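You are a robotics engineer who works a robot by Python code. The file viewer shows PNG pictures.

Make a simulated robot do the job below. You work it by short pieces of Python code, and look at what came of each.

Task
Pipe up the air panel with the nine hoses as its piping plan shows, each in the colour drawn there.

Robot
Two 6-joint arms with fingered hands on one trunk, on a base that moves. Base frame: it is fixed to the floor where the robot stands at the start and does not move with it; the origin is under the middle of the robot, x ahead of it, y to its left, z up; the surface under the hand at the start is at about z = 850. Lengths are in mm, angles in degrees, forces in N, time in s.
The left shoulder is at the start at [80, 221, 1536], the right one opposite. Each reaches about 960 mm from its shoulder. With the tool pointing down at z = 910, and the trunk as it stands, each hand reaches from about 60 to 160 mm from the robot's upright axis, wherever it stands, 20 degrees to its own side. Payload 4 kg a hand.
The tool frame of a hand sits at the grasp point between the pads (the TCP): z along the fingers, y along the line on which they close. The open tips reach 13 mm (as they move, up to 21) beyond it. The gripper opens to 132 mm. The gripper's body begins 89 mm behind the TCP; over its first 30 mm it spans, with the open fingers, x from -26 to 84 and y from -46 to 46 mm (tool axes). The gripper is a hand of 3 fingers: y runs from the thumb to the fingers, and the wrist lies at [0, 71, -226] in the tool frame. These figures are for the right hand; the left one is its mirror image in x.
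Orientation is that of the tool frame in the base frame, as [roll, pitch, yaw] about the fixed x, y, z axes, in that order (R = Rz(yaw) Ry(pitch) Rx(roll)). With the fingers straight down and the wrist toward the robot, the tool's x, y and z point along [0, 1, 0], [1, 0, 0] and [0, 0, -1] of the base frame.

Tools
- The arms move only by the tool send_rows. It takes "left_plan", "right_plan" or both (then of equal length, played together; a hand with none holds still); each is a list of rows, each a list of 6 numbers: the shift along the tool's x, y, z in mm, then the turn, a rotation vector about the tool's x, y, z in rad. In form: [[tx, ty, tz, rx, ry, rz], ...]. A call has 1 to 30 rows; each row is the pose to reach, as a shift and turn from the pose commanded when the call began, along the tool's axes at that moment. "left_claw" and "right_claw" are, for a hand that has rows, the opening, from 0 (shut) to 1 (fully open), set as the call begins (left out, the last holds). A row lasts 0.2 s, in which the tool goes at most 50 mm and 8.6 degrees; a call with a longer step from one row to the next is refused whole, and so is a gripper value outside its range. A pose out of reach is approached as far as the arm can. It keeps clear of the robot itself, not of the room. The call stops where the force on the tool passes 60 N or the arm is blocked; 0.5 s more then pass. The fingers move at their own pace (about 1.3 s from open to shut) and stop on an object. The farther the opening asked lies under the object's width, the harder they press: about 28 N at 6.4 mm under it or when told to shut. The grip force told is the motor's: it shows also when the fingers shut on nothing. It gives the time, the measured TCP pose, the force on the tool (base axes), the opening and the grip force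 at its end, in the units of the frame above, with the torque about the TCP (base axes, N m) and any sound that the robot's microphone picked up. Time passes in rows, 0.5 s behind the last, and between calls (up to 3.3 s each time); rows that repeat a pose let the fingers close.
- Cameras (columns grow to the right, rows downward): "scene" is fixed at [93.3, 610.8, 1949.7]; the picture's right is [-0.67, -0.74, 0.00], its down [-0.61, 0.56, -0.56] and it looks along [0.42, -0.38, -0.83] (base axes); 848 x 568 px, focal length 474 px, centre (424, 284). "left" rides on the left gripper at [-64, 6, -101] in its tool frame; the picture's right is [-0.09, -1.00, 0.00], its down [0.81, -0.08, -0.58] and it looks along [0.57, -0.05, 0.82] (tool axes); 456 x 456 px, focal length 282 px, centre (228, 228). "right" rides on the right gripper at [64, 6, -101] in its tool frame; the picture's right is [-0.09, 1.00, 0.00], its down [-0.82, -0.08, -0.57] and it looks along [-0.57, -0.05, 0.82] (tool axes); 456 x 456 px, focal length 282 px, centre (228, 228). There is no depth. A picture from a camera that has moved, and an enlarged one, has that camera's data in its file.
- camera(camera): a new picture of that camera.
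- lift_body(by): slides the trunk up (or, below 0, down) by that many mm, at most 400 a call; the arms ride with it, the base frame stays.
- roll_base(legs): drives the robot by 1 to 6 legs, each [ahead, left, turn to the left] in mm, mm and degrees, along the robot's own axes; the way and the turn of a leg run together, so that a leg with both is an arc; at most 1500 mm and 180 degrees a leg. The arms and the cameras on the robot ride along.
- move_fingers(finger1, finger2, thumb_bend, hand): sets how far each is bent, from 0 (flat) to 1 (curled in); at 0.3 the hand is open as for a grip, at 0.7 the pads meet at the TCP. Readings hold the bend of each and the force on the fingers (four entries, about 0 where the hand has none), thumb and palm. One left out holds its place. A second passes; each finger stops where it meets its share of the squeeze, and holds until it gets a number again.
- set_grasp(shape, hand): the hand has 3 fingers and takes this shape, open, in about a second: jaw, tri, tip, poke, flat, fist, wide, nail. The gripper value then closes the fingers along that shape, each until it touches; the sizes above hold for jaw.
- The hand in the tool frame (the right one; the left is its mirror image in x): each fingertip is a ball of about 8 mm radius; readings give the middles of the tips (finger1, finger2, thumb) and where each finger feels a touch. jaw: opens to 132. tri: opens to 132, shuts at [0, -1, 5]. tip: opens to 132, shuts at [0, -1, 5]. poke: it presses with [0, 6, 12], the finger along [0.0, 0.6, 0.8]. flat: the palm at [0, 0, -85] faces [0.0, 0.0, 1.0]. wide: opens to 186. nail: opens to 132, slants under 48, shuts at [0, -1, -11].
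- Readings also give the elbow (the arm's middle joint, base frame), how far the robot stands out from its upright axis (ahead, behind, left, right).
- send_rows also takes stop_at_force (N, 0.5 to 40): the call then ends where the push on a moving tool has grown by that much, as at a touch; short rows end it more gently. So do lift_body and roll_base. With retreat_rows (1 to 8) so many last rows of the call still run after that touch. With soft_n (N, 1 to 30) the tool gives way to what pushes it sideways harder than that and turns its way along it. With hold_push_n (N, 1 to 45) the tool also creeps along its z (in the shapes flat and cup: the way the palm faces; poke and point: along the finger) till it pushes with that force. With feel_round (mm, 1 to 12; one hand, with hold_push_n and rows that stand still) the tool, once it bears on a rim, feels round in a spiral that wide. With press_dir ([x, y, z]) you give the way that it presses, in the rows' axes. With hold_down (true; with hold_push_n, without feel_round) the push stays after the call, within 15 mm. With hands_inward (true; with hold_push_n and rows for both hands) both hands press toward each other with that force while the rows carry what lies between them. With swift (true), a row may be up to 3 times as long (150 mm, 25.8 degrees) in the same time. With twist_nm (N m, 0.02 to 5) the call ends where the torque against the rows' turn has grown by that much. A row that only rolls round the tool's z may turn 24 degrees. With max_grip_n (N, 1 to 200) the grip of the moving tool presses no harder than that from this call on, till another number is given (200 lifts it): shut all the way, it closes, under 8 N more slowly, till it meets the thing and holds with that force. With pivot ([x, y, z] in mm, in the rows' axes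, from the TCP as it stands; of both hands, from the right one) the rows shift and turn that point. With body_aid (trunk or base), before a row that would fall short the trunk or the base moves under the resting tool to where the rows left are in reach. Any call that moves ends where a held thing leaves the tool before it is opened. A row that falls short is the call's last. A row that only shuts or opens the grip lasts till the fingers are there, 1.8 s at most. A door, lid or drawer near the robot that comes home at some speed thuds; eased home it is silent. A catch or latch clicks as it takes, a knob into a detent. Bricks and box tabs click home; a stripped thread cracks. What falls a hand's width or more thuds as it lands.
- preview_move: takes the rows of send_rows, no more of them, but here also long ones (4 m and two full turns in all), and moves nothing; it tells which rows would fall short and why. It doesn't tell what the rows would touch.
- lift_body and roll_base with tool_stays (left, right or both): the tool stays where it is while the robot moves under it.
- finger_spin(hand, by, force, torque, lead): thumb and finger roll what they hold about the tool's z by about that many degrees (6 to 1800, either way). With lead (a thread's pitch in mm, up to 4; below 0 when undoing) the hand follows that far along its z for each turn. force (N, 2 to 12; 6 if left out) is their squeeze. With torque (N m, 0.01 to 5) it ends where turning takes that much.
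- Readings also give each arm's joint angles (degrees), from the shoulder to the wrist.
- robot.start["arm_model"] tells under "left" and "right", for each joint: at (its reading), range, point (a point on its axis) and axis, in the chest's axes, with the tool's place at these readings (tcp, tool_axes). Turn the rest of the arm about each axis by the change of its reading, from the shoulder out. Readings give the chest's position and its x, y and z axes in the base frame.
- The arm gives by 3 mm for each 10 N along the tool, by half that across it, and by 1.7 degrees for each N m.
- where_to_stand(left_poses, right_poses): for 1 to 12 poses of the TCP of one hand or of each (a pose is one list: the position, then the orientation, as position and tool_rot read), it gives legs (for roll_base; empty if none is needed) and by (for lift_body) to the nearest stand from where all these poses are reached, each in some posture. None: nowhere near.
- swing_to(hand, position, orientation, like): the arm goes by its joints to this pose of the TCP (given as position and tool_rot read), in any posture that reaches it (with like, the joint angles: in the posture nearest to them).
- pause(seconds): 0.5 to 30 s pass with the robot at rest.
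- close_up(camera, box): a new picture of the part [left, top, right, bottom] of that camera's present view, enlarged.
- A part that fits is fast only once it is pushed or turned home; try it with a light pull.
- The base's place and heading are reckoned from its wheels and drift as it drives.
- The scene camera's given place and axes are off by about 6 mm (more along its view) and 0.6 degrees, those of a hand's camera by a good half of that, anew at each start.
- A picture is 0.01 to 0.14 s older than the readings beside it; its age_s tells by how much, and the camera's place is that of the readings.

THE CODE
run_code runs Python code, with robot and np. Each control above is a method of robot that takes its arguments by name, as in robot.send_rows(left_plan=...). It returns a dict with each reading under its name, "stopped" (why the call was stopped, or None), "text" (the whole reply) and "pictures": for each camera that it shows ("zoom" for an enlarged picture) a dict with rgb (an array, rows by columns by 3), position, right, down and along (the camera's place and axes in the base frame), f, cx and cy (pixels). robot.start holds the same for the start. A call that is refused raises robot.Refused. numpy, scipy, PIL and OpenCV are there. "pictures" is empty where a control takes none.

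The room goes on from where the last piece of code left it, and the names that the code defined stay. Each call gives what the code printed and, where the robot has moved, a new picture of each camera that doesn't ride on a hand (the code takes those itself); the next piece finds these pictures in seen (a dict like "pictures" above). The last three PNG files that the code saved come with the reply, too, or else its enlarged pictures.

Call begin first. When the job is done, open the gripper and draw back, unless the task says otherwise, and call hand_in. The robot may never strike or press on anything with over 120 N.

Request:
begin()

```text
The code runs in /workdir/runs/start0.
time_s: 0.0
left_position: [370.6, 221.8, 987.8]
left_tool_rot: [151.1, 0.1, 90.1]
left_ft_force: [0.2, -0.7, -0.2]
left_wrist_torque: [0.0, 0.04, -0.01]
left_grip_width: 131.7
left_grasp_force: 0.0
left_shape: jaw
left_bend: [0.3, 0.3, 0.3]
left_finger forces: [0.0, 0.1, 0.0, 0.1, 0.1, 0.0]
left_fingertips: [[-12.0, 73.7, 5.2], [11.8, 74.1, 4.7], [-0.4, -74.7, 3.7]]
left_joint angles: [0.0, -21.3, 0.0, 125.4, 0.0, -115.1, 0.0]
left_elbow: [-22.9, 220.4, 1174.1]
right_position: [559.4, 88.8, 987.1]
right_tool_rot: [-179.9, 0.1, 89.9]
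right_ft_force: [0.5, 1.0, -0.3]
right_wrist_torque: [-0.02, 0.02, 0.01]
right_grip_width: 131.9
right_grasp_force: 0.0
right_shape: jaw
right_bend: [0.3, 0.3, 0.3]
right_finger forces: [0.1, 0.0, 0.1, 0.0, 0.0, 0.0]
right_fingertips: [[11.9, 74.0, 4.8], [-11.6, 74.0, 5.0], [-0.2, -75.5, 3.8]]
right_joint angles: [-29.3, 46.5, 0.0, 34.3, 20.4, -115.4, 32.4]
right_elbow: [337.9, -75.1, 1305.7]
trunk travel left (down, up): [-789.0, 51.0]
robot x, y, heading: [1.4, -3.9, 0.0]
stands out: [697.0, 290.0, 294.0, 317.0]
chest position: [3.1, 1.0, 1536.6]
chest axes: [[1.0, 0.0, -0.0021], [0.0, 1.0, -0.0009], [0.0021, 0.0009, 1.0]]
at 0 s; pictures: scene
```

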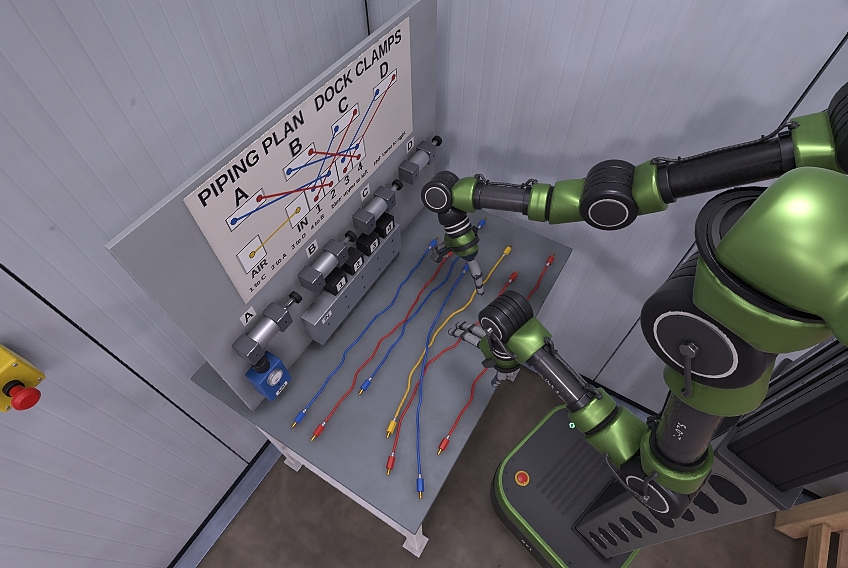

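```python
import numpy as np, json
from PIL import Image
print(robot.start.keys())
print(robot.start['arm_model'])
r=robot.close_up(camera='scene', box=[170,10,430,310])
print(r['text'])
Image.fromarray(r['pictures']['zoom']['rgb']).save('a.png')
r=robot.close_up(camera='scene', box=[220,120,460,410])
Image.fromarray(r['pictures']['zoom']['rgb']).save('b.png')
r=robot.close_up(camera='scene', box=[270,200,590,520])
Image.fromarray(r['pictures']['zoom']['rgb']).save('c.png')
```

```text
dict_keys(['stopped', 'text', 'time_s', 'left_position', 'left_tool_rot', 'left_ft_force', 'left_wrist_torque', 'left_grip_width', 'left_grasp_force', 'left_shape', 'left_bend', 'left_finger forces', 'left_fingertips', 'left_joint angles', 'left_elbow', 'right_position', 'right_tool_rot', 'right_ft_force', 'right_wrist_torque', 'right_grip_width', 'right_grasp_force', 'right_shape', 'right_bend', 'right_finger forces', 'right_fingertips', 'right_joint angles', 'right_elbow', 'trunk travel left (down, up)', 'robot x, y, heading', 'stands out', 'chest position', 'chest axes', 'pictures', 'arm_model'])
{'left': {'at': [0.0, -21.26, 0.0, 125.35, 0.0, -115.11, 0.0], 'range': [[-107.0, 107.0], [-66.0, 124.0], [0.0, 0.0], [2.0, 147.0], [-164.0, 164.0], [-115.0, 115.0], [-172.0, 172.0]], 'point': [[76.6, 219.4, 104.1], [76.8, 219.5, 0.5], [36.2, 219.6, -104.4], [-23.1, 219.8, -362.9], [92.4, 219.8, -372.9], [317.8, 219.7, -315.8], [304.6, 219.8, -384.5]], 'axis': [[-0.0021, -0.0009, 1.0], [0.0, -1.0, -0.0009], [0.0, 0.0, 0.0], [0.0, -1.0, -0.0009], [-0.9694, 0.0002, -0.2454], [0.0, -1.0, -0.0009], [0.1891, -0.0009, 0.982]], 'slides': [False, False, False, False, False, False, False], 'tcp': [365.8, 220.0, -547.3], 'tool_axes': [[0.0, 1.0, 0.0009], [0.8738, -0.0004, 0.4863], [0.4863, 0.0008, -0.8738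]]}, 'right': {'at': [-29.35, 46.49, 0.0, 34.28, 20.39, -115.44, 32.39], 'range': [[-107.0, 107.0], [-66.0, 124.0], [0.0, 0.0], [2.0, 147.0], [-164.0, 164.0], [-115.0, 115.0], [-172.0, 172.0]], 'point': [[76.6, -222.3, 103.7], [76.8, -222.2, 0.1], [148.1, -182.1, -77.2], [337.2, -75.9, -229.9], [426.1, -25.9, -284.7], [626.3, 86.7, -321.5], [581.5, 86.7, -375.2]], 'axis': [[0.0021, 0.0009, -1.0], [0.4901, -0.8717, 0.0002], [0.0, 0.0, 0.0], [0.4901, -0.8717, 0.0002], [0.8607, 0.4839, -0.1582], [0.4114, -0.8441, -0.3438], [-0.6405, 0.0006, -0.7679]], 'slides': [False, False, False, False, False, False, False], 'tcp': [556.3, 86.8, -547.3], 'tool_axes': [[0.0, 1.0, 0.0008], [1.0, 0.0, 0.003], [0.003, 0.0008, -1.0]]}}
1.89 times; it has an f, cx and cy of its own
at 0 s; pictures: a.png, b.png, c.png
```

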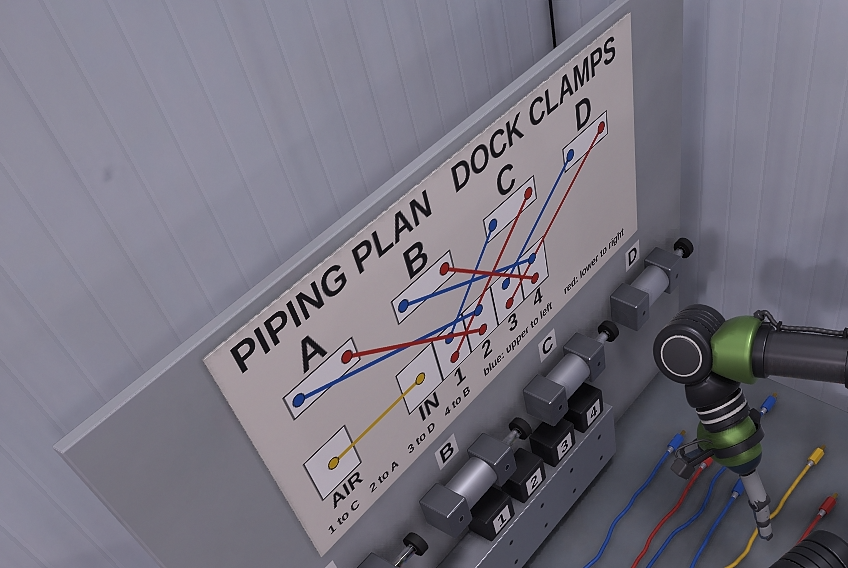

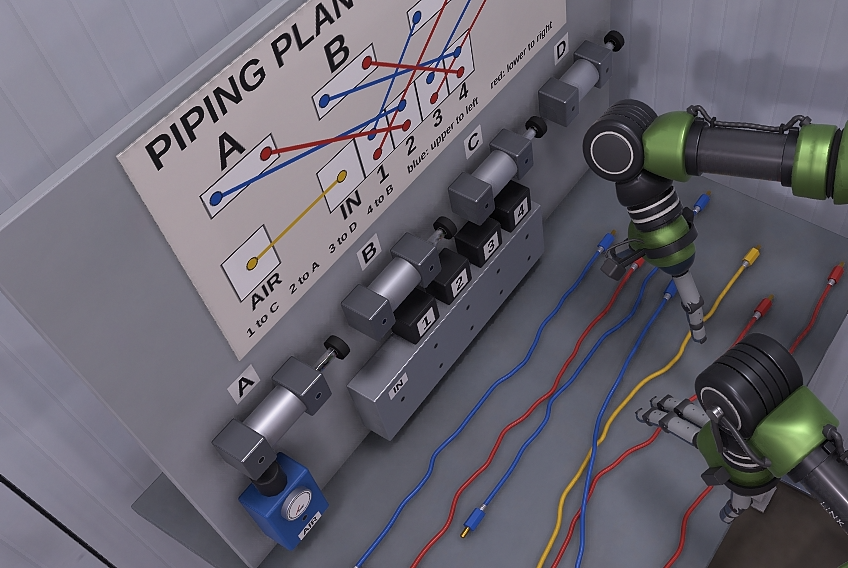

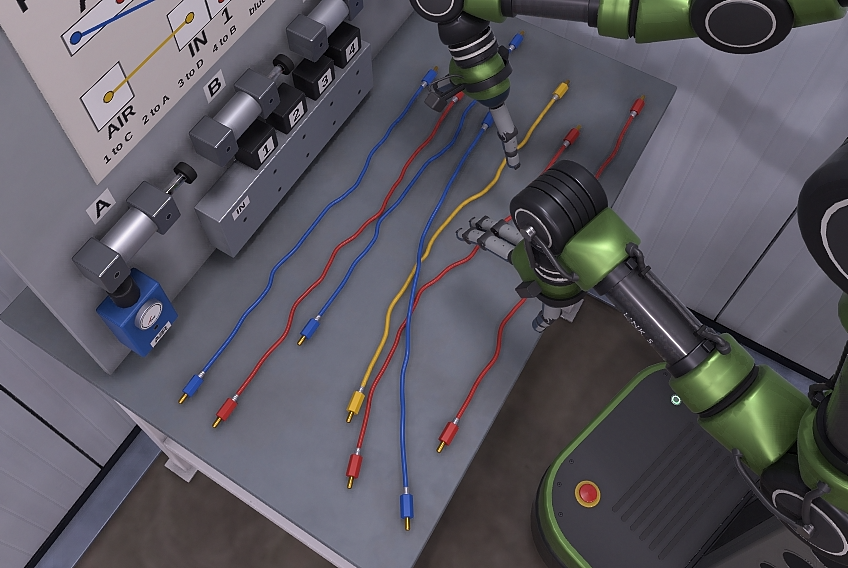

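```python
def save(p,name,s=1):
    im=Image.fromarray(p['rgb'])
    if s!=1: im=im.resize((int(im.width*s),int(im.height*s)),Image.LANCZOS)
    im.save(name)
r=robot.camera(camera='left'); print(r['text']); pl=r['pictures']['left']; save(pl,'a.png',2)
r=robot.camera(camera='right'); pr=r['pictures']['right']; save(pr,'b.png',2)
print({k:v for k,v in pl.items() if k!='rgb'})
print({k:v for k,v in pr.items() if k!='rgb'})
ps=robot.start['pictures']['scene']
print({k:v for k,v in ps.items() if k!='rgb'})
r=robot.close_up(camera='scene', box=[400,180,600,400]); save(r['pictures']['zoom'],'c.png')
```

```text
taken
{'position': array([ 326.3,  158.3, 1078.2]), 'right': array([-0.872 , -0.0936, -0.4806]), 'down': array([-0.3446,  0.8144,  0.4668]), 'along': array([ 0.3477,  0.5726, -0.7425]), 'f': 281.6, 'cx': 228.0, 'cy': 228.0, 'age_s': 0.049}
{'position': array([ 566.1,  152.9, 1086.8]), 'right': array([ 9.958e-01, -9.190e-02, -2.000e-04]), 'down': array([-0.0751, -0.8142,  0.5758]), 'along': array([-0.0531, -0.5734, -0.8175]), 'f': 281.6, 'cx': 228.0, 'cy': 228.0, 'age_s': 0.029}
{'position': array([  93.3,  610.8, 1949.7]), 'right': array([-0.6729, -0.7397,  0.    ]), 'down': array([-0.6123,  0.5569, -0.5612]), 'along': array([ 0.4151, -0.3776, -0.8277]), 'f': 473.7, 'cx': 424.0, 'cy': 284.0, 'age_s': 0.072}
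at 0 s; pictures: a.png, b.png, c.png
```

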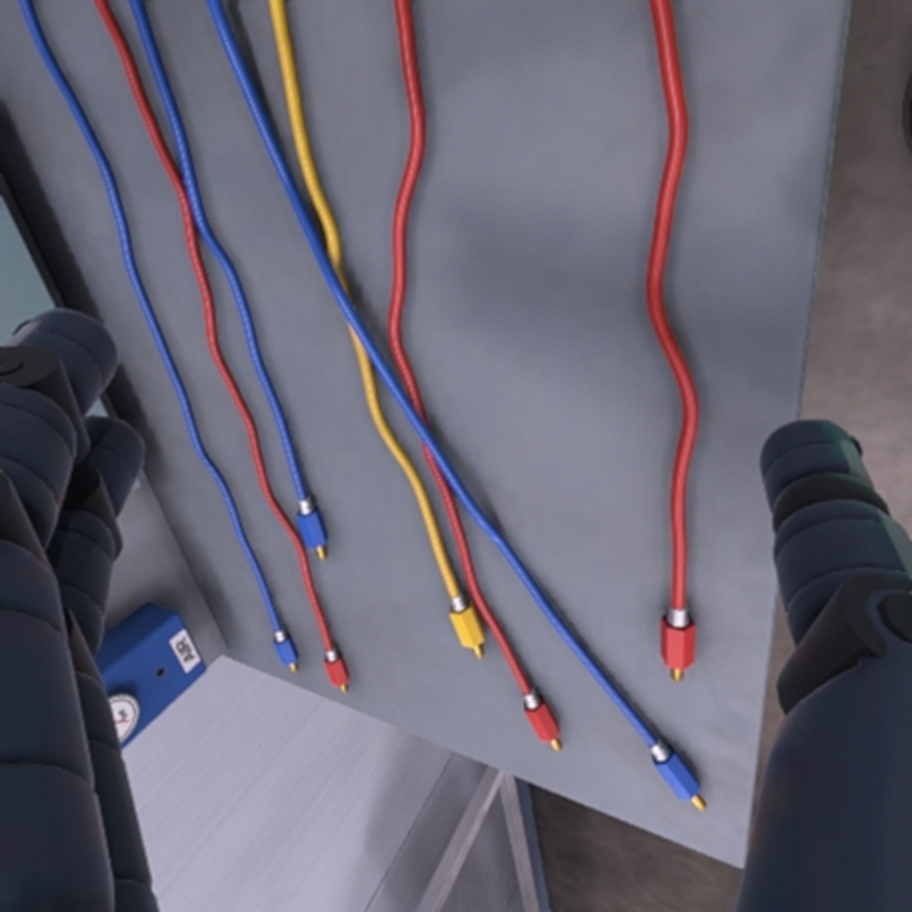

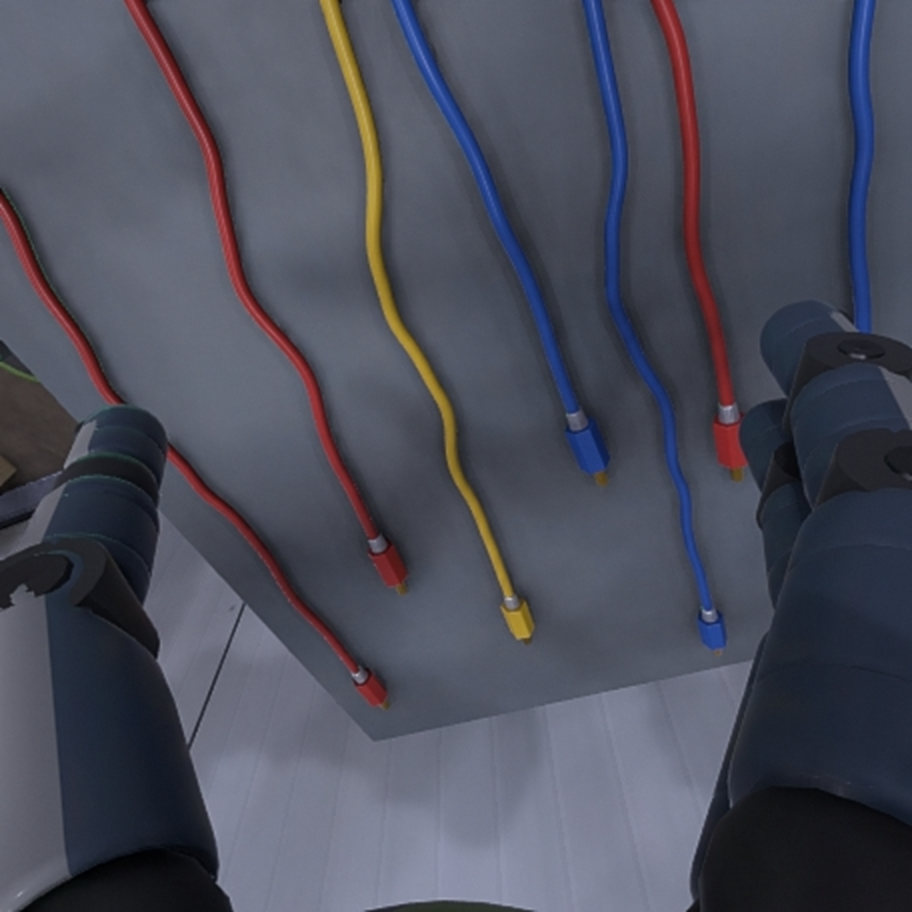

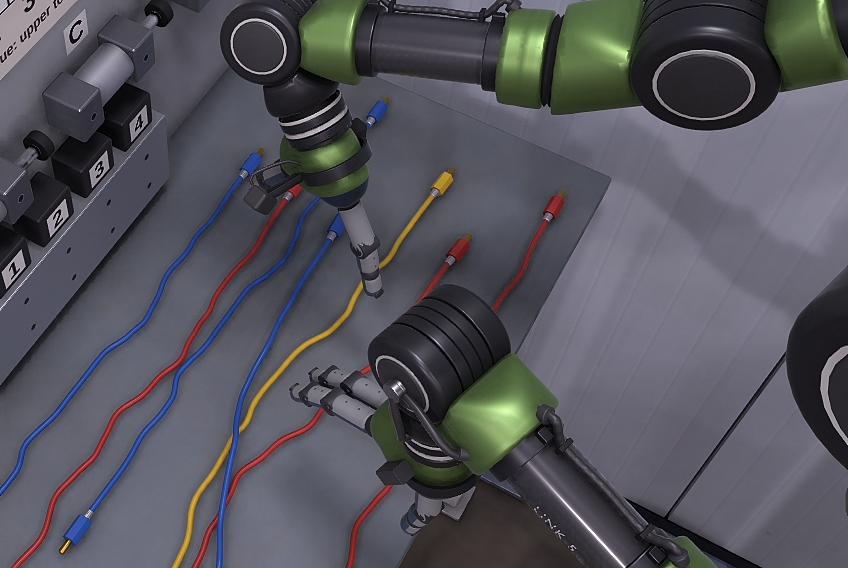

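```python
r=robot.close_up(camera='scene', box=[600,380,848,568]); save(r['pictures']['zoom'],'a.png')
r=robot.close_up(camera='scene', box=[0,300,400,568]); save(r['pictures']['zoom'],'b.png')
r=robot.close_up(camera='scene', box=[220,220,420,410]); save(r['pictures']['zoom'],'c.png')
```

```text
at 0 s; pictures: a.png, b.png, c.png
```

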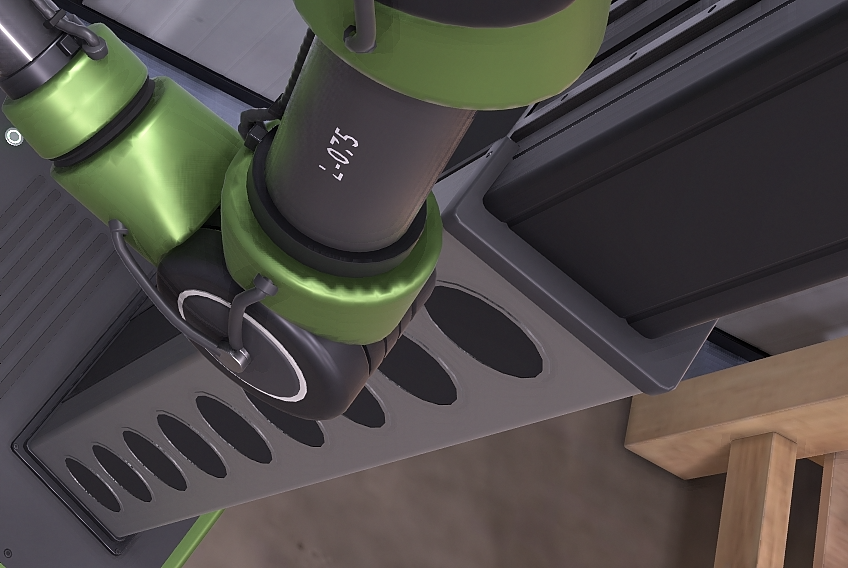

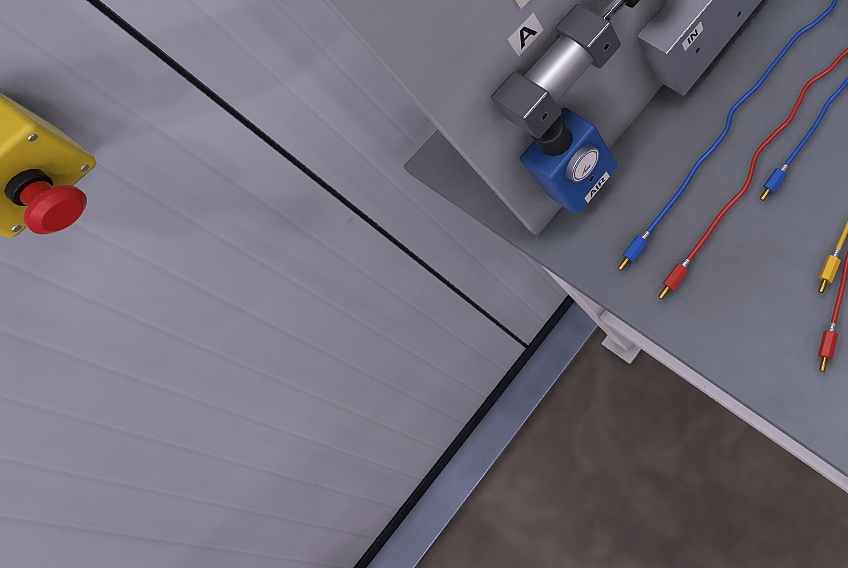

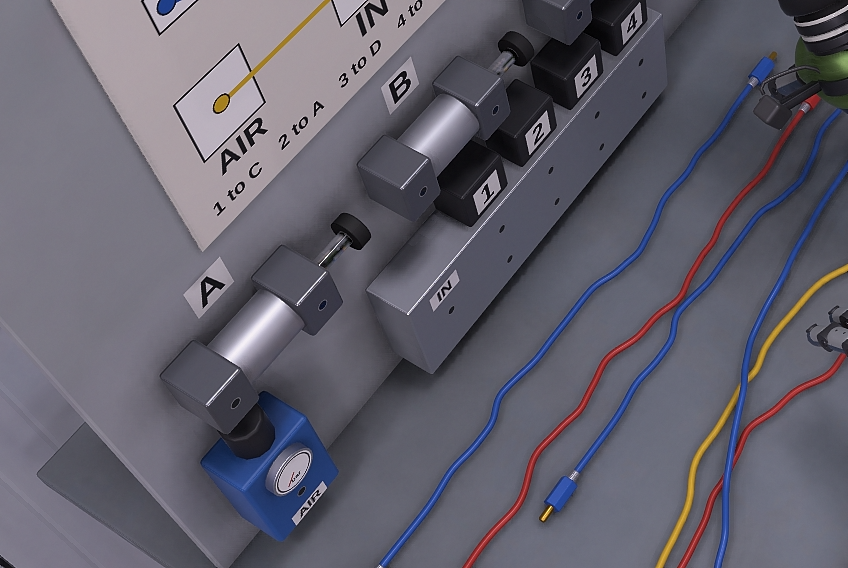

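```python
from scipy.spatial.transform import Rotation as Rot
import cv2, time
np.set_printoptions(precision=2, suppress=True, linewidth=160)
def ray(p,u,v):
    d=p['along']+p['right']*(u-p['cx'])/p['f']+p['down']*(v-p['cy'])/p['f']
    return np.array(p['position'],float), d/np.linalg.norm(d)
def onplane(p,u,v,ax,val):
    o,d=ray(p,u,v); return o+d*(val-o[ax])/d[ax]
def proj(p,X):
    d=np.array(X,float)-p['position']; z=d@p['along']
    return np.array([p['cx']+p['f']*(d@p['right'])/z, p['cy']+p['f']*(d@p['down'])/z])
def tri(rays):
    A=np.zeros((3,3));b=np.zeros(3)
    for o,d in rays:
        M=np.eye(3)-np.outer(d,d);A+=M;b+=M@o
    X=np.linalg.solve(A,b)
    return X,[float(np.linalg.norm((np.eye(3)-np.outer(d,d))@(X-o))) for o,d in rays]
for n,(u,v) in dict(panelBL=(250,410),tFL=(416,535),tFR=(572,249),tBL=(191,376),b1=(297,420),r1=(317,433),b2=(364,386),y=(392,427),r2=(390,464),b3=(420,486),r3=(443,446),
   b1r=(432,245),r1r=(447,256),b2r=(482,224),b3r=(464,270),yr=(507,251),r2r=(513,277),r3r=(550,260)).items():
    print(n,onplane(ps,u,v,2,850))
print(onplane(ps,776,520,2,0),onplane(ps,776,520,2,400), onplane(ps,275,450,2,0), onplane(ps,180,568,2,0))
```

```text
panelBL [655.44 658.34 850.  ]
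tFL [193.02 542.36 850.  ]
tFR [ 443.12 -298.15  850.  ]
tBL [829.6  721.62 850.  ]
b1 [560.08 589.23 850.  ]
r1 [503.41 572.09 850.  ]
b2 [520.51 420.67 850.  ]
y [397.38 434.87 850.  ]
r2 [337.05 491.54 850.  ]
b3 [257.87 472.82 850.  ]
r3 [286.05 376.96 850.  ]
b1r [732.36  -2.65 850.  ]
r1r [672.71  -7.1  850.  ]
b2r [ 689.6  -172.18  850.  ]
b3r [603.59  -8.15 850.  ]
yr [ 567.22 -150.6   850.  ]
r2r [492.86 -93.53 850.  ]
r3r [ 460.85 -218.27  850.  ]
[-593.36 -533.37    0.  ] [-452.48 -298.63  400.  ] [877.83 706.39   0.  ] [ 754.18 1175.69    0.  ]
at 0 s; pictures: none, as the robot has not moved
```

```python
AM=robot.start['arm_model']
S=dict(robot.start)
def upd(r):
    for k,v in r.items():
        if k not in('pictures','text'): S[k]=v
    return r
def rpy2R(a): return Rot.from_euler('xyz',a,degrees=True).as_matrix()
def R2rpy(R): return Rot.from_matrix(R).as_euler('xyz',degrees=True)
def rv(v): return Rot.from_rotvec(v).as_matrix()
def rodr(a,t):
    K=np.array([[0,-a[2],a[1]],[a[2],0,-a[0]],[-a[1],a[0],0]]);return np.eye(3)+np.sin(t)*K+(1-np.cos(t))*K@K
JI=[0,1,3,4,5,6]
def fkc(h,q,full=False):
    m=AM[h];R=np.eye(3);t=np.zeros(3);pts=[];axs=[]
    for i in range(7):
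        a=np.array(m['axis'][i]);p=np.array(m['point'][i])
        pts.append(R@p+t)
        if np.linalg.norm(a)<.5: axs.append(a);continue
        a=a/np.linalg.norm(a);axs.append(R@a)
        Ri=rodr(a,np.radians(q[i]-m['at'][i]))
        t=R@(p-Ri@p)+t;R=R@Ri
    T=np.array(m['tool_axes']).T
    u,_,vt=np.linalg.svd(T);T=u@vt
    out=(R@np.array(m['tcp'])+t,R@T)
    return out+(np.array(pts),np.array(axs)) if full else out
def chest(): return np.array(S['chest position'],float),np.array(S['chest axes']).T
def fk(h,q,ch=None):
    c,C=ch or chest();p,R=fkc(h,q);return c+C@p,C@R
def ik(h,p,R,q0,ch=None,it=60):
    c,C=ch or chest();pc=C.T@(np.array(p)-c);Rc=C.T@R
    q=np.array(q0,float);rg=np.array(AM[h]['range'])
    for k in range(it):
        pp,RR,pts,axs=fkc(h,q,True)
        e=np.r_[(pc-pp)/300,Rot.from_matrix(Rc@RR.T).as_rotvec()]
        if np.linalg.norm(e)<1e-4:break
        J=np.array([np.r_[np.cross(axs[i],pp-pts[i])/300,axs[i]] for i in JI]).T
        dq=np.linalg.solve(J.T@J+1e-3*np.eye(6),J.T@e)
        n=np.abs(dq).max()
        if n>.4:dq*=.4/n
        q[JI]+=np.degrees(dq);q=np.clip(q,rg[:,0],rg[:,1])
    return q,np.linalg.norm(e[:3])*300,np.degrees(np.linalg.norm(e[3:]))
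def ikall(h,p,R,ch=None,n=25):
    rg=np.array(AM[h]['range']);out=[];rs=np.random.RandomState(0)
    for k in range(n):
        q0=rs.uniform(rg[:,0],rg[:,1]) if k else S[h+'_joint angles']
        q,ep,er=ik(h,p,R,q0,ch)
        if ep<1 and er<.3 and not any(np.abs(q-o).max()<2 for o in out): out.append(q)
    return out
def pose(h): return np.array(S[h+'_position'],float),rpy2R(S[h+'_tool_rot'])
for h in('left','right'):
    p,R=fk(h,S[h+'_joint angles']);print(p,R2rpy(R),pose(h)[0])
    print(ikall(h,*pose(h)))
    p,R,pts,axs=fkc(h,S[h+'_joint angles'],True)
    print('joint pts in tool',(pts-p)@R, 'axes',axs@R)
```

```text
[367.57 220.51 988.48] [151.   0.  90.] [370.6 221.8 987.8]
[]
joint pts in tool [[  -0.01   64.41 -709.59]
 [  -0.     14.17 -618.98]
 [   0.    -72.39 -547.16]
 [  -0.03 -250.12 -350.3 ]
 [  -0.04 -154.07 -285.38]
 [  -0.09   70.64 -225.63]
 [  -0.05   25.69 -172.02]] axes [[-0.    0.48 -0.87]
 [-1.   -0.   -0.  ]
 [ 0.    0.    0.  ]
 [-1.   -0.   -0.  ]
 [-0.   -0.97 -0.26]
 [-1.   -0.   -0.  ]
 [-0.    0.64 -0.77]]
[558.81  87.09 988.21] [179.89  -0.03  89.93] [559.4  88.8 987.1]
[array([ -29.41,   47.59,    0.  ,   31.99,   20.31, -114.43,   32.16]), array([ -29.41,   47.57,    0.  ,   32.03, -159.68,  114.44, -147.83])]
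joint pts in tool [[-308.59 -477.29 -653.16]
 [-308.64 -477.5  -549.56]
 [-268.61 -406.51 -471.94]
 [-162.53 -218.03 -318.38]
 [-112.56 -129.35 -263.22]
 [   0.08   70.68 -225.59]
 [   0.04   25.72 -172.02]] axes [[-0.   -0.    1.  ]
 [-0.87  0.49  0.  ]
 [ 0.    0.    0.  ]
 [-0.87  0.49  0.  ]
 [ 0.48  0.86  0.16]
 [-0.84  0.41  0.34]
 [-0.   -0.64  0.77]]
at 0 s; pictures: none, as the robot has not moved
```

```python
CAM={'right':(np.array([64,6,-101.]),np.array([[-0.09,1,0],[-0.82,-0.08,-0.57],[-0.57,-0.05,0.82]]).T),
     'left':(np.array([-64,6,-101.]),np.array([[-0.09,-1,0],[0.81,-0.08,-0.58],[0.57,-0.05,0.82]]).T)}
for h,p in(('left',pl),('right',pr)):
    P,R=pose(h)
    t=R.T@(p['position']-P);M=R.T@np.array([p['right'],p['down'],p['along']]).T
    u,_,vt=np.linalg.svd(M);M=u@vt
    print(h,t,M.T.round(4).tolist());CAM[h]=(t,M)
def campose(h,pos,look,down=(0,0,-1)):
    a=np.array(look,float);a/=np.linalg.norm(a);d=np.array(down,float);d-=a*(d@a);d/=np.linalg.norm(d);r=np.cross(d,a)
    Rc=np.array([r,d,a]).T;R=Rc@CAM[h][1].T
    return np.array(pos)-R@CAM[h][0],R
for h,pos,look in [('left',(200,450,1400),(0,1,-.4)),('left',(100,500,1400),(-.7,.7,-.4)),('right',(200,-400,1400),(0,-1,-.4)),('right',(100,-450,1400),(-.7,-.7,-.4))]:
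  for down in [(0,0,-1),(0,0,1),(1,0,0),(-1,0,0)]:
    P,R=campose(h,pos,look,down);print(h,look,down,P,ikall(h,P,R,n=12))
```

```text
left [ -63.58    4.76 -100.51] [[-0.0912, -0.9958, -0.0007], [0.8142, -0.0742, -0.5758], [0.5733, -0.0531, 0.8176]]
right [ 63.94   6.41 -99.82] [[-0.0902, 0.9959, -0.0014], [-0.8153, -0.0746, -0.5743], [-0.572, -0.0507, 0.8187]]
left (0, 1, -0.4) (0, 0, -1) [ 198.87  562.51 1361.18] []
left (0, 1, -0.4) (0, 0, 1) [ 201.13  558.24 1350.51] []
left (0, 1, -0.4) (1, 0, 0) [ 194.25  559.96 1354.8 ] [array([  30.13,   -6.39,    0.  ,  138.2 , -102.21,  -72.72, -147.5 ]), array([ 30.11,  -6.38,   0.  , 138.19,  77.78,  72.73,  32.5 ])]
left (0, 1, -0.4) (-1, 0, 0) [ 205.75  560.8  1356.9 ] []
left (-0.7, 0.7, -0.4) (0, 0, -1) [  19.74  578.66 1360.79] []
left (-0.7, 0.7, -0.4) (0, 0, 1) [  24.38  577.22 1350.14] []
left (-0.7, 0.7, -0.4) (1, 0, 0) [  17.72  574.11 1356.35] [array([  59.76,   -4.78,    0.  ,  129.87, -108.89,  -71.23, -159.04]), array([ 59.75,  -4.77,   0.  , 129.86,  71.1 ,  71.24,  20.96])]
left (-0.7, 0.7, -0.4) (-1, 0, 0) [  26.4   581.77 1354.58] []
right (0, -1, -0.4) (0, 0, -1) [ 200.76 -511.89 1360.33] []
right (0, -1, -0.4) (0, 0, 1) [ 199.24 -508.38 1351.56] []
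right (0, -1, -0.4) (1, 0, 0) [ 195.28 -510.42 1356.65] [array([ 20.2 ,  -9.5 ,   0.  , 141.45,  71.63,  79.68,  30.47]), array([  20.19,   -9.49,    0.  ,  141.45, -108.38,  -79.68, -149.54])]
right (0, -1, -0.4) (-1, 0, 0) [ 204.72 -509.85 1355.24] []
right (-0.7, -0.7, -0.4) (0, 0, -1) [  21.52 -529.56 1359.94] []
right (-0.7, -0.7, -0.4) (0, 0, 1) [  22.94 -525.98 1351.18] []
right (-0.7, -0.7, -0.4) (1, 0, 0) [  18.67 -525.46 1357.76] [array([ 54.22, -11.13,   0.  , 136.13,  68.36,  75.37,  19.5 ]), array([  54.21,  -11.12,    0.  ,  136.13, -111.64,  -75.38, -160.5 ])]
right (-0.7, -0.7, -0.4) (-1, 0, 0) [  25.8  -530.08 1353.36] []
at 0 s; pictures: none, as the robot has not moved
```

```python
for n,(u,v) in dict(w1=(600,386),w2=(620,404),w3=(810,497),w4=(275,450),w5=(180,568),w6=(262,443),w7=(168,568)).items(): print(n,onplane(ps,u,v,2,0))
def brief(r,h=None):
    hs=[h] if h else ['left','right']
    s='t=%.0f stop=%s'%(r['time_s'],r.get('stopped'))
    for h in hs:
        if h+'_position' in r: s+=' | %s p=%s rpy=%s F=%s w=%.1f g=%.1f'%(h[0],r[h+'_position'],r[h+'_tool_rot'],r[h+'_ft_force'],r[h+'_grip_width'],r[h+'_grasp_force'])
    print(s)
def swing(h,P,R,like=None):
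    kw=dict(hand=h,position=[float(x) for x in P],orientation=[float(x) for x in R2rpy(R)])
    if like is not None: kw['like']=[float(x) for x in like]
    r=upd(robot.swing_to(**kw));brief(r,h);return r
def cam(h,name=None,s=2):
    r=robot.camera(camera=h);p=r['pictures'][h]
    if name: save(p,name,s)
    return p
P,R=pose('left')
r=swing('left',P+[0,80,150],R); print(r['text'])
P,R=campose('left',(200,450,1400),(0,1,-.5),(1,0,0))
sol=ikall('left',P,R);print(sol)
```

```text
w1 [ 161.63 -483.77    0.  ]
w2 [  56.25 -479.95    0.  ]
w3 [-644.2  -706.89    0.  ]
w4 [877.83 706.39   0.  ]
w5 [ 754.18 1175.69    0.  ]
w6 [937.03 730.34   0.  ]
w7 [ 782.73 1207.08    0.  ]
Traceback (most recent call last):
  File "code7", line 18, in <module>
    r=swing('left',P+[0,80,150],R); print(r['text'])
  File "code7", line 12, in swing
    r=upd(robot.swing_to(**kw));brief(r,h);return r
          ~~~~~~~~~~~~~~^^^^^^
Refused: it found no way there; nothing moved
at 0 s; pictures: scene
```

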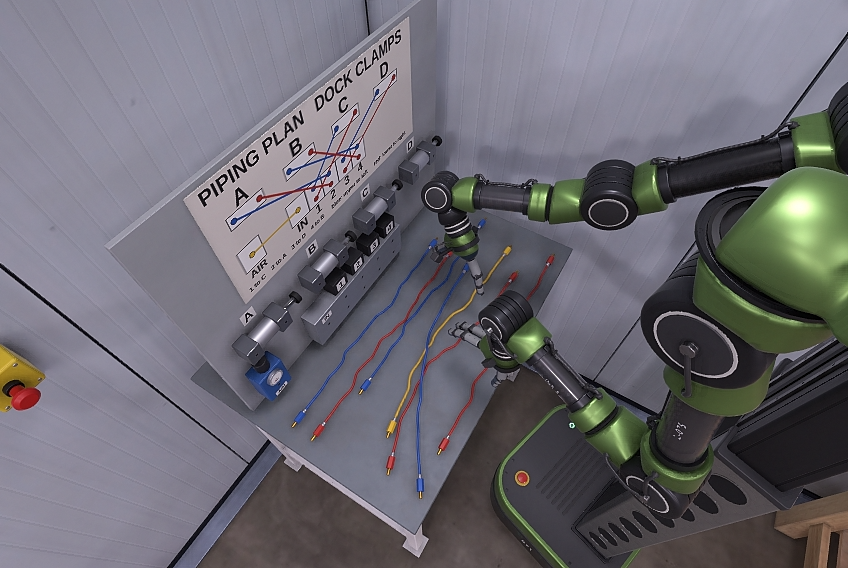

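```python
def torows(h,poses,P0=None,R0=None):
    if P0 is None:P0,R0=pose(h)
    return [[float(x) for x in np.r_[R0.T@(P-P0),Rot.from_matrix(R0.T@R).as_rotvec()]] for P,R in poses]
def lin(P0,R0,P1,R1,step=30,astep=6):
    w=Rot.from_matrix(R0.T@R1).as_rotvec()
    n=max(1,int(np.ceil(max(np.linalg.norm(P1-P0)/step,np.degrees(np.linalg.norm(w))/astep))))
    return [(P0+(P1-P0)*k/n,R0@rv(w*k/n)) for k in range(1,n+1)]
def chk(h,poses,q=None,ch=None):
    q=np.array(S[h+'_joint angles'] if q is None else q,float);worst=0;qs=[];jump=0
    for P,R in poses:
        q2,ep,er=ik(h,P,R,q,ch);worst=max(worst,ep,er*3);jump=max(jump,np.abs(q2-q).max());q=q2;qs.append(q)
    return worst,jump,np.array(qs)
def play(h,poses,quiet=False,**kw):
    r=None
    for i in range(0,len(poses),30):
        r=upd(robot.send_rows(**{h+'_plan':torows(h,poses[i:i+30])},**kw))
        if r['stopped']:break
    if not quiet or r['stopped']:brief(r,h)
    return r
def move(h,P=None,R=None,step=30,astep=6,force=False,quiet=False,**kw):
    P0,R0=pose(h);P=P0 if P is None else np.array(P,float);R=R0 if R is None else R
    ps_=lin(P0,R0,P,R,step,astep);w,j,qs=chk(h,ps_)
    if (w>3 or j>35) and not force: raise Exception('IK path bad %.1f jump %.1f %s'%(w,j,qs[-1]))
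    return play(h,ps_,quiet,**kw)
def jpath(h,q1,q0=None,step=35,astep=7):
    q0=np.array(S[h+'_joint angles'] if q0 is None else q0,float);q1=np.array(q1,float)
    out=[];last=fk(h,q0);lq=q0
    N=400
    for k in range(1,N+1):
        q=q0+(q1-q0)*k/N;P,R=fk(h,q)
        if k==N or np.linalg.norm(P-last[0])>step or np.degrees(Rot.from_matrix(last[1].T@R).magnitude())>astep or np.abs(q-lq).max()>10:
            out.append((P,R));last=(P,R);lq=q
    return out
def jmove(h,q1,**kw):
    r=play(h,jpath(h,q1),**kw);print('  q',S[h+'_joint angles']);return r
P,R=campose('left',(200,450,1400),(0,1,-.5),(1,0,0))
sol=ikall('left',P,R);print(sol)
q=[30,-6,0,135,-100,-72,-147]
for P,R in jpath('left',q)[::3]:print(P,R[:,2])
q=[30,-6,0,135,0,-80,0]
for P,R in jpath('left',q)[::3]:print(P,R[:,2],R@CAM['left'][1][:,2])
```

```text
[array([  29.58,   -5.76,    0.  ,  139.17,  -98.24,  -75.16, -152.15]), array([ 29.56,  -5.75,   0.  , 139.15,  81.74,  75.17,  27.85])]
[385.45 239.21 998.75] [ 0.54  0.02 -0.84]
[ 419.63  298.56 1031.72] [ 0.61  0.08 -0.79]
[ 427.66  363.58 1066.58] [ 0.59  0.19 -0.79]
[ 411.91  429.31 1104.07] [ 0.48  0.34 -0.81]
[ 376.76  489.5  1148.15] [ 0.29  0.53 -0.8 ]
[ 327.21  537.14 1201.86] [ 0.03  0.7  -0.71]
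[ 270.81  565.13 1264.13] [-0.26  0.79 -0.55]
[ 216.39  570.37 1330.89] [-0.54  0.77 -0.34]
[ 395.48  235.39 1004.97] [ 0.56  0.03 -0.83] [ 0.39  0.59 -0.7 ]
[ 463.65  291.11 1063.57] [ 0.75  0.14 -0.64] [ 0.48  0.67 -0.57]
[ 507.32  357.53 1133.26] [ 0.86  0.28 -0.43] [ 0.51  0.76 -0.4 ]
[ 525.83  427.49 1211.  ] [ 0.89  0.41 -0.19] [ 0.48  0.85 -0.21]
[ 523.8   476.78 1270.98] [ 0.87  0.5  -0.02] [ 0.42  0.9  -0.07]
at 0 s; pictures: none, as the robot has not moved
```

```python
jmove('left',[35,-6,0,135,0,-85,0])
p=cam('left','a.png');print(p['position'],p['along'],p['down'])
```

```text
t=4 stop=None | l p=[492.7, 508.5, 1252.1] rpy=[96.0, 0.1, 125.1] F=[-0.1, -0.2, -0.2] w=131.7 g=0.0
  q [35.0, -6.7, 0.0, 136.1, 0.1, -85.3, 0.1]
[ 448.   398.9 1268.7] [ 0.33  0.93 -0.14] [-0.94  0.33 -0.01]
at 4 s; pictures: scene, a.png
```

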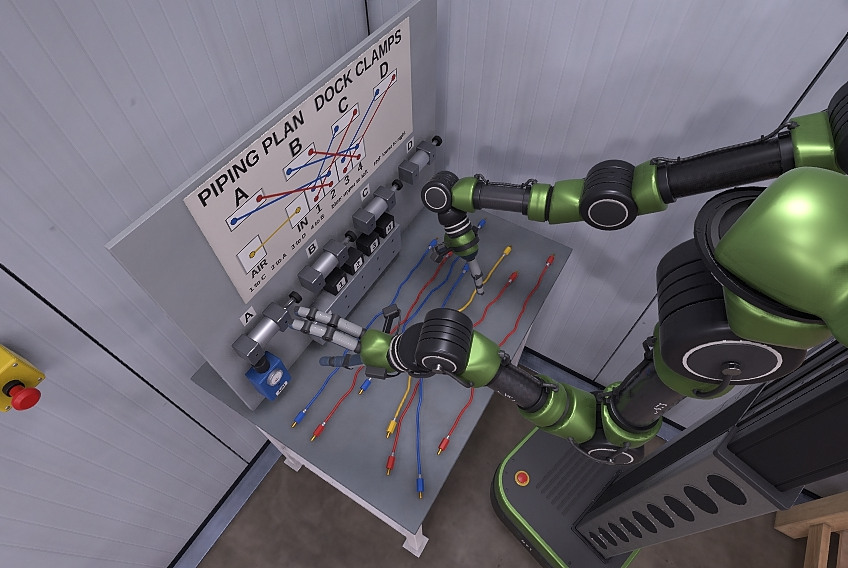

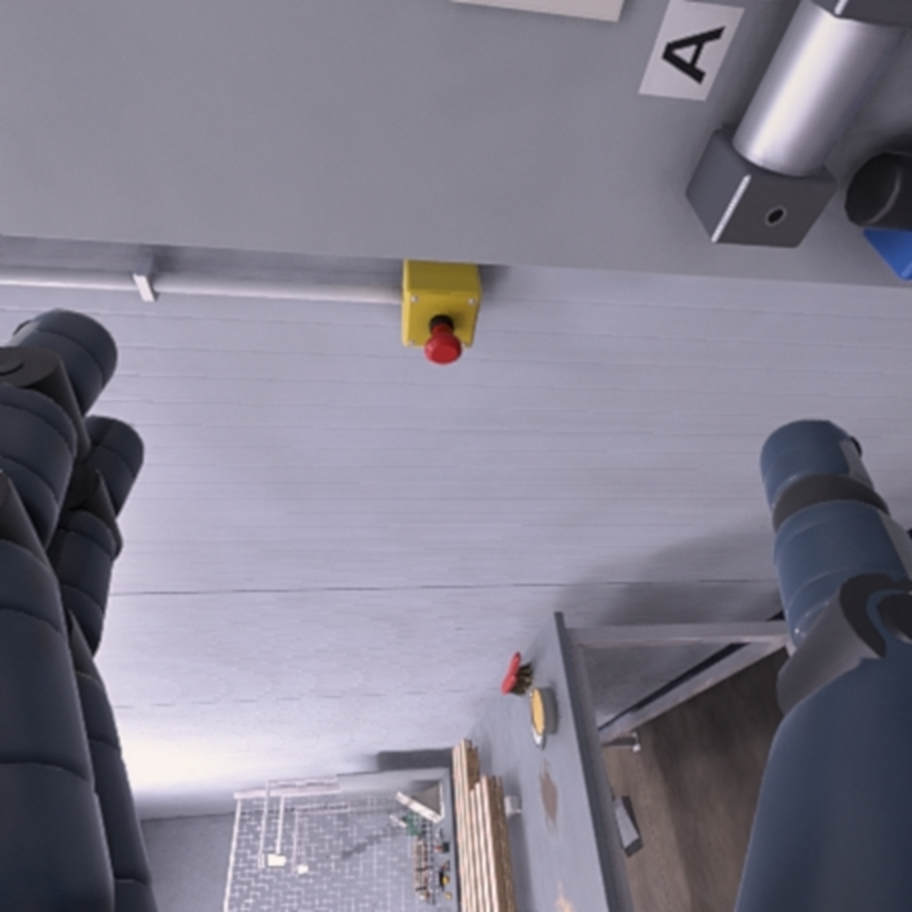

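```python
def saverot(p,name,s=2):
    # rotate so that world up is up
    im=Image.fromarray(p['rgb']);im=im.resize((im.width*s,im.height*s),Image.LANCZOS)
    up=np.array([0,0,1.]);a=np.degrees(np.arctan2(up@p['right'],-up@p['down']))
    im=im.rotate(round(a/90)*90,expand=True);im.save(name)
jmove('left',[70,-6,0,130,0,-95,0])
p1=cam('left');saverot(p1,'a.png');print(p1['position'],p1['along'])
jmove('left',[104,-6,0,130,0,-95,0])
p2=cam('left');saverot(p2,'b.png');print(p2['position'],p2['along'])
```

```text
t=6 stop=None | l p=[243.3, 680.1, 1169.8] rpy=[111.0, -0.2, 159.9] F=[-0.5, -0.6, -0.8] w=131.7 g=0.1
  q [70.9, -6.7, 0.0, 130.4, 0.5, -94.6, -1.0]
[ 272.8  570.4 1212.2] [-0.28  0.9  -0.34]
t=9 stop=None | l p=[-35.2, 696.6, 1175.4] rpy=[111.1, 0.3, -166.3] F=[-0.1, 0.6, -0.4] w=131.7 g=0.1
  q [104.3, -5.5, 0.0, 130.4, 0.6, -96.0, -0.3]
[  49.   622.4 1218.9] [-0.73  0.59 -0.35]
at 9 s; pictures: scene, a.png, b.png
```

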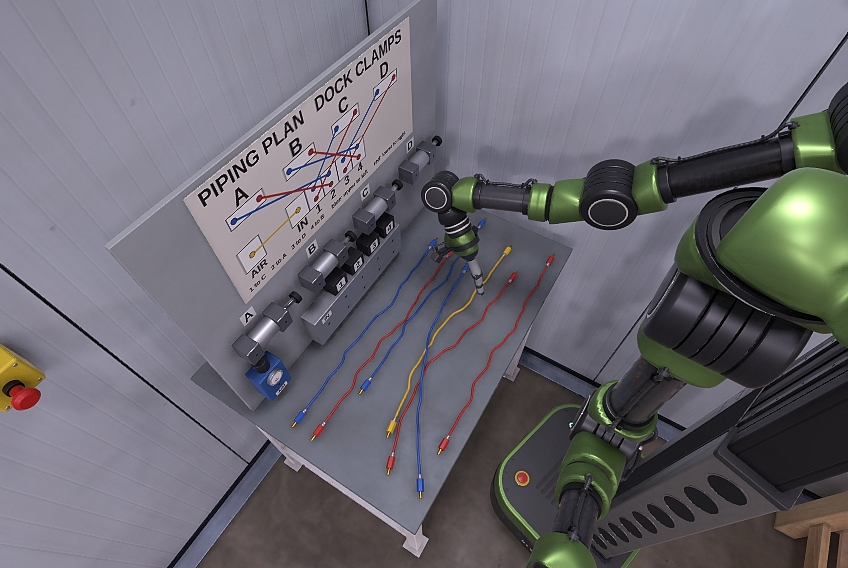

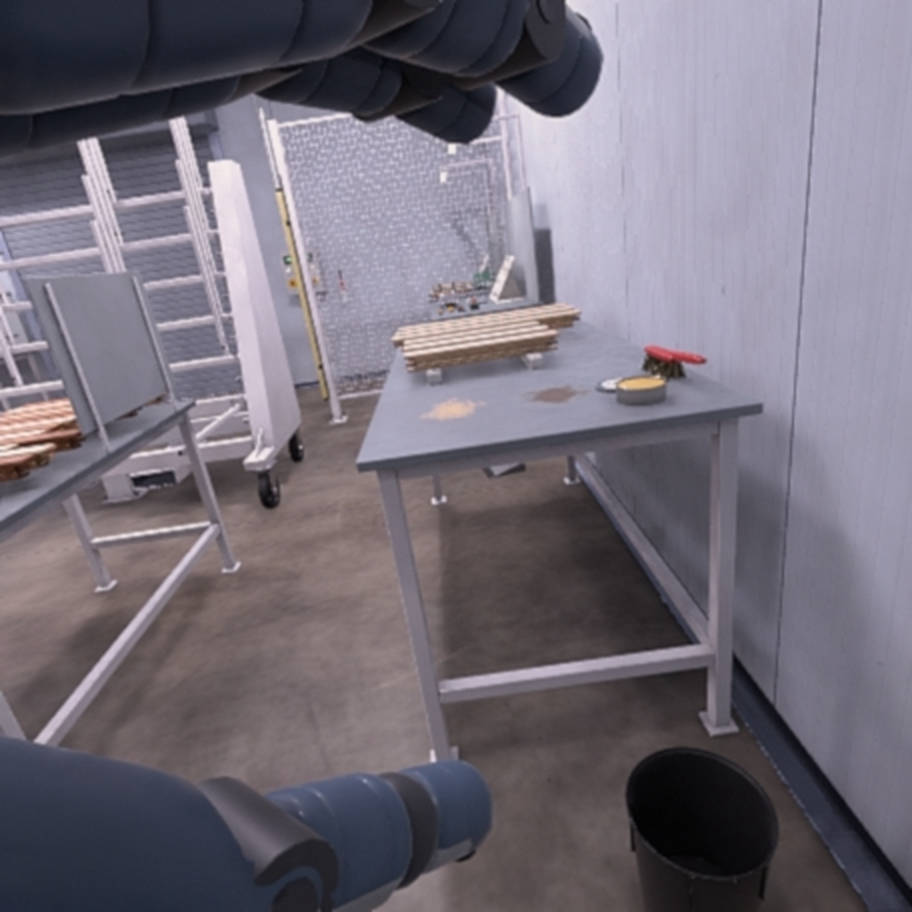

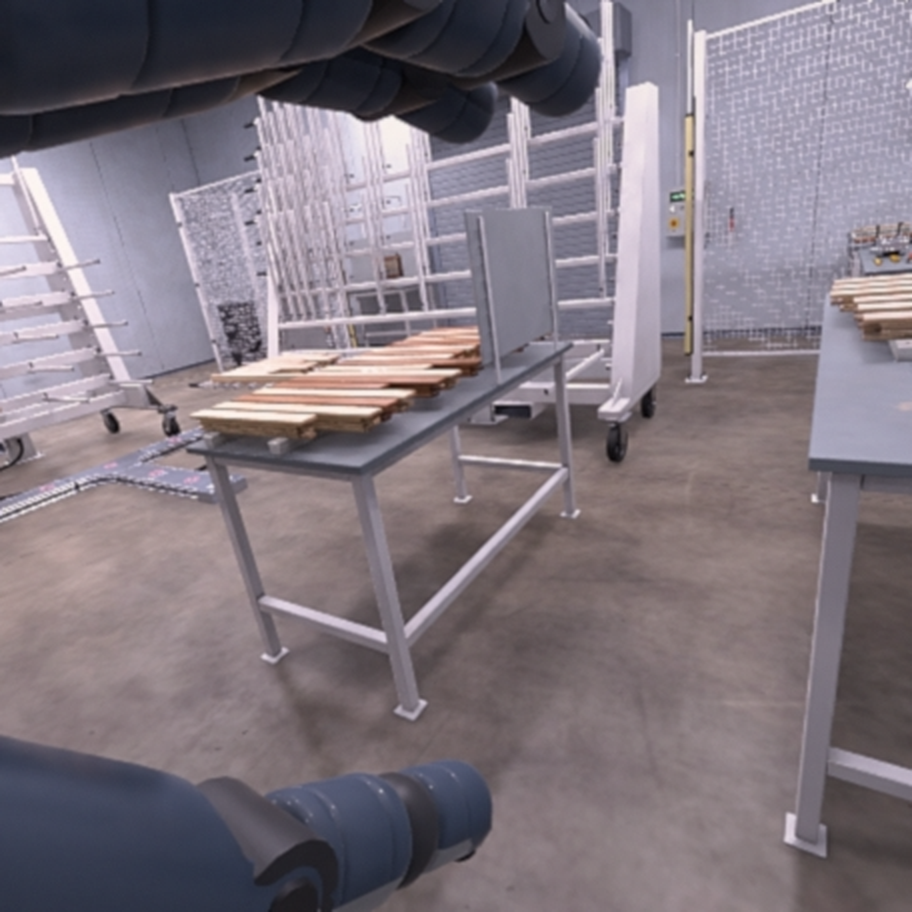

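```python
def camdir(h,q):
    P,R=fk(h,q);return P+R@CAM[h][0],R@CAM[h][1][:,2],R@CAM[h][1][:,1],P
for q in ([104,-6,0,130,-40,-95,0],[104,-6,0,130,40,-95,0],[104,-6,0,130,-60,-95,-40],[104,-6,0,130,-60,-95,40],[104,-6,0,130,-80,-95,0],[104,-6,0,130,-60,-110,0]):
    print(q,camdir('left',q))
```

```text
[104, -6, 0, 130, -40, -95, 0] (array([ -58.13,  601.06, 1206.98]), array([-0.97,  0.22,  0.1 ]), array([-0.14, -0.86,  0.49]), array([-172.51,  632.47, 1216.86]))
[104, -6, 0, 130, 40, -95, 0] (array([ 127.84,  600.39, 1274.74]), array([-0.2 ,  0.84, -0.51]), array([-0.82, -0.43, -0.38]), array([ 108.52,  702.57, 1216.84]))
[104, -6, 0, 130, -60, -95, -40] (array([ -86.83,  540.83, 1198.12]), array([-0.84,  0.52,  0.17]), array([-0.04, -0.37,  0.93]), array([-185.77,  605.18, 1213.56]))
[104, -6, 0, 130, -60, -95, 40] (array([-123.78,  584.03, 1268.25]), array([-0.86, -0.45,  0.24]), array([ 0.46, -0.89, -0.01]), array([-228.76,  536.14, 1297.44]))
[104, -6, 0, 130, -80, -95, 0] (array([-132.9 ,  547.09, 1257.85]), array([-0.79, -0.09,  0.61]), array([ 0.47, -0.72,  0.51]), array([-229.22,  541.48, 1327.55]))
[104, -6, 0, 130, -60, -110, 0] (array([ -94.22,  547.14, 1205.6 ]), array([-0.97, -0.11,  0.21]), array([ 0.22, -0.73,  0.65]), array([-210.85,  539.58, 1228.13]))
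at 9 s; pictures: none, as the robot has not moved
```

```python
from scipy.optimize import minimize
def findlook(h,pos,look,q0,wp=1.):
    look=np.array(look,float);look/=np.linalg.norm(look);rg=np.array(AM[h]['range'])[JI]
    def full(x):
        q=np.zeros(7);q[JI]=x;return q
    def c(x):
        o,a,d,P=camdir(h,full(x));return wp*np.sum((o-pos)**2)/1e4+100*np.sum((a-look)**2)+1e-5*np.sum((full(x)-q0)**2)
    r=minimize(c,np.array(q0)[JI],bounds=[(a+4,b-4) for a,b in rg]);return full(r.x)
for look in [(-1,0,-.45),(-.7,-.7,-.5)]:
    q=findlook('left',np.array([-100,650,1350]),look,np.array(S['left_joint angles']),.2);print(q,camdir('left',q))
```

```text
[103.    -1.13   0.   134.   -19.59 -76.13  63.45] (array([ -60.49,  658.74, 1353.75]), array([-0.91, -0.  , -0.41]), array([ 0.25, -0.79, -0.56]), array([-170.73,  662.44, 1309.03]))
[  99.02   11.1     0.    126.23  -43.88 -111.     80.12] (array([-109.64,  648.01, 1346.05]), array([-0.63, -0.63, -0.45]), array([ 0.77, -0.56, -0.3 ]), array([-189.27,  575.67, 1295.12]))
at 9 s; pictures: none, as the robot has not moved
```

```python
jmove('left',[103,-1,0,134,-20,-76,63])
p1=cam('left');saverot(p1,'a.png')
jmove('left',[99,11,0,126,-44,-110,80])
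p2=cam('left');saverot(p2,'b.png')
```

```text
t=11 stop=None | l p=[-170.9, 664.0, 1314.9] rpy=[89.7, 38.6, -116.9] F=[-0.4, 1.1, -0.1] w=131.7 g=0.2
  q [103.5, -0.4, 0.0, 134.0, -19.7, -76.4, 62.5]
t=13 stop=None | l p=[-189.4, 577.8, 1292.4] rpy=[101.9, 25.4, -74.0] F=[-0.6, 0.4, 0.4] w=131.7 g=0.1
  q [99.3, 10.7, 0.0, 126.2, -43.8, -109.9, 80.0]
at 13 s; pictures: scene, a.png, b.png
```

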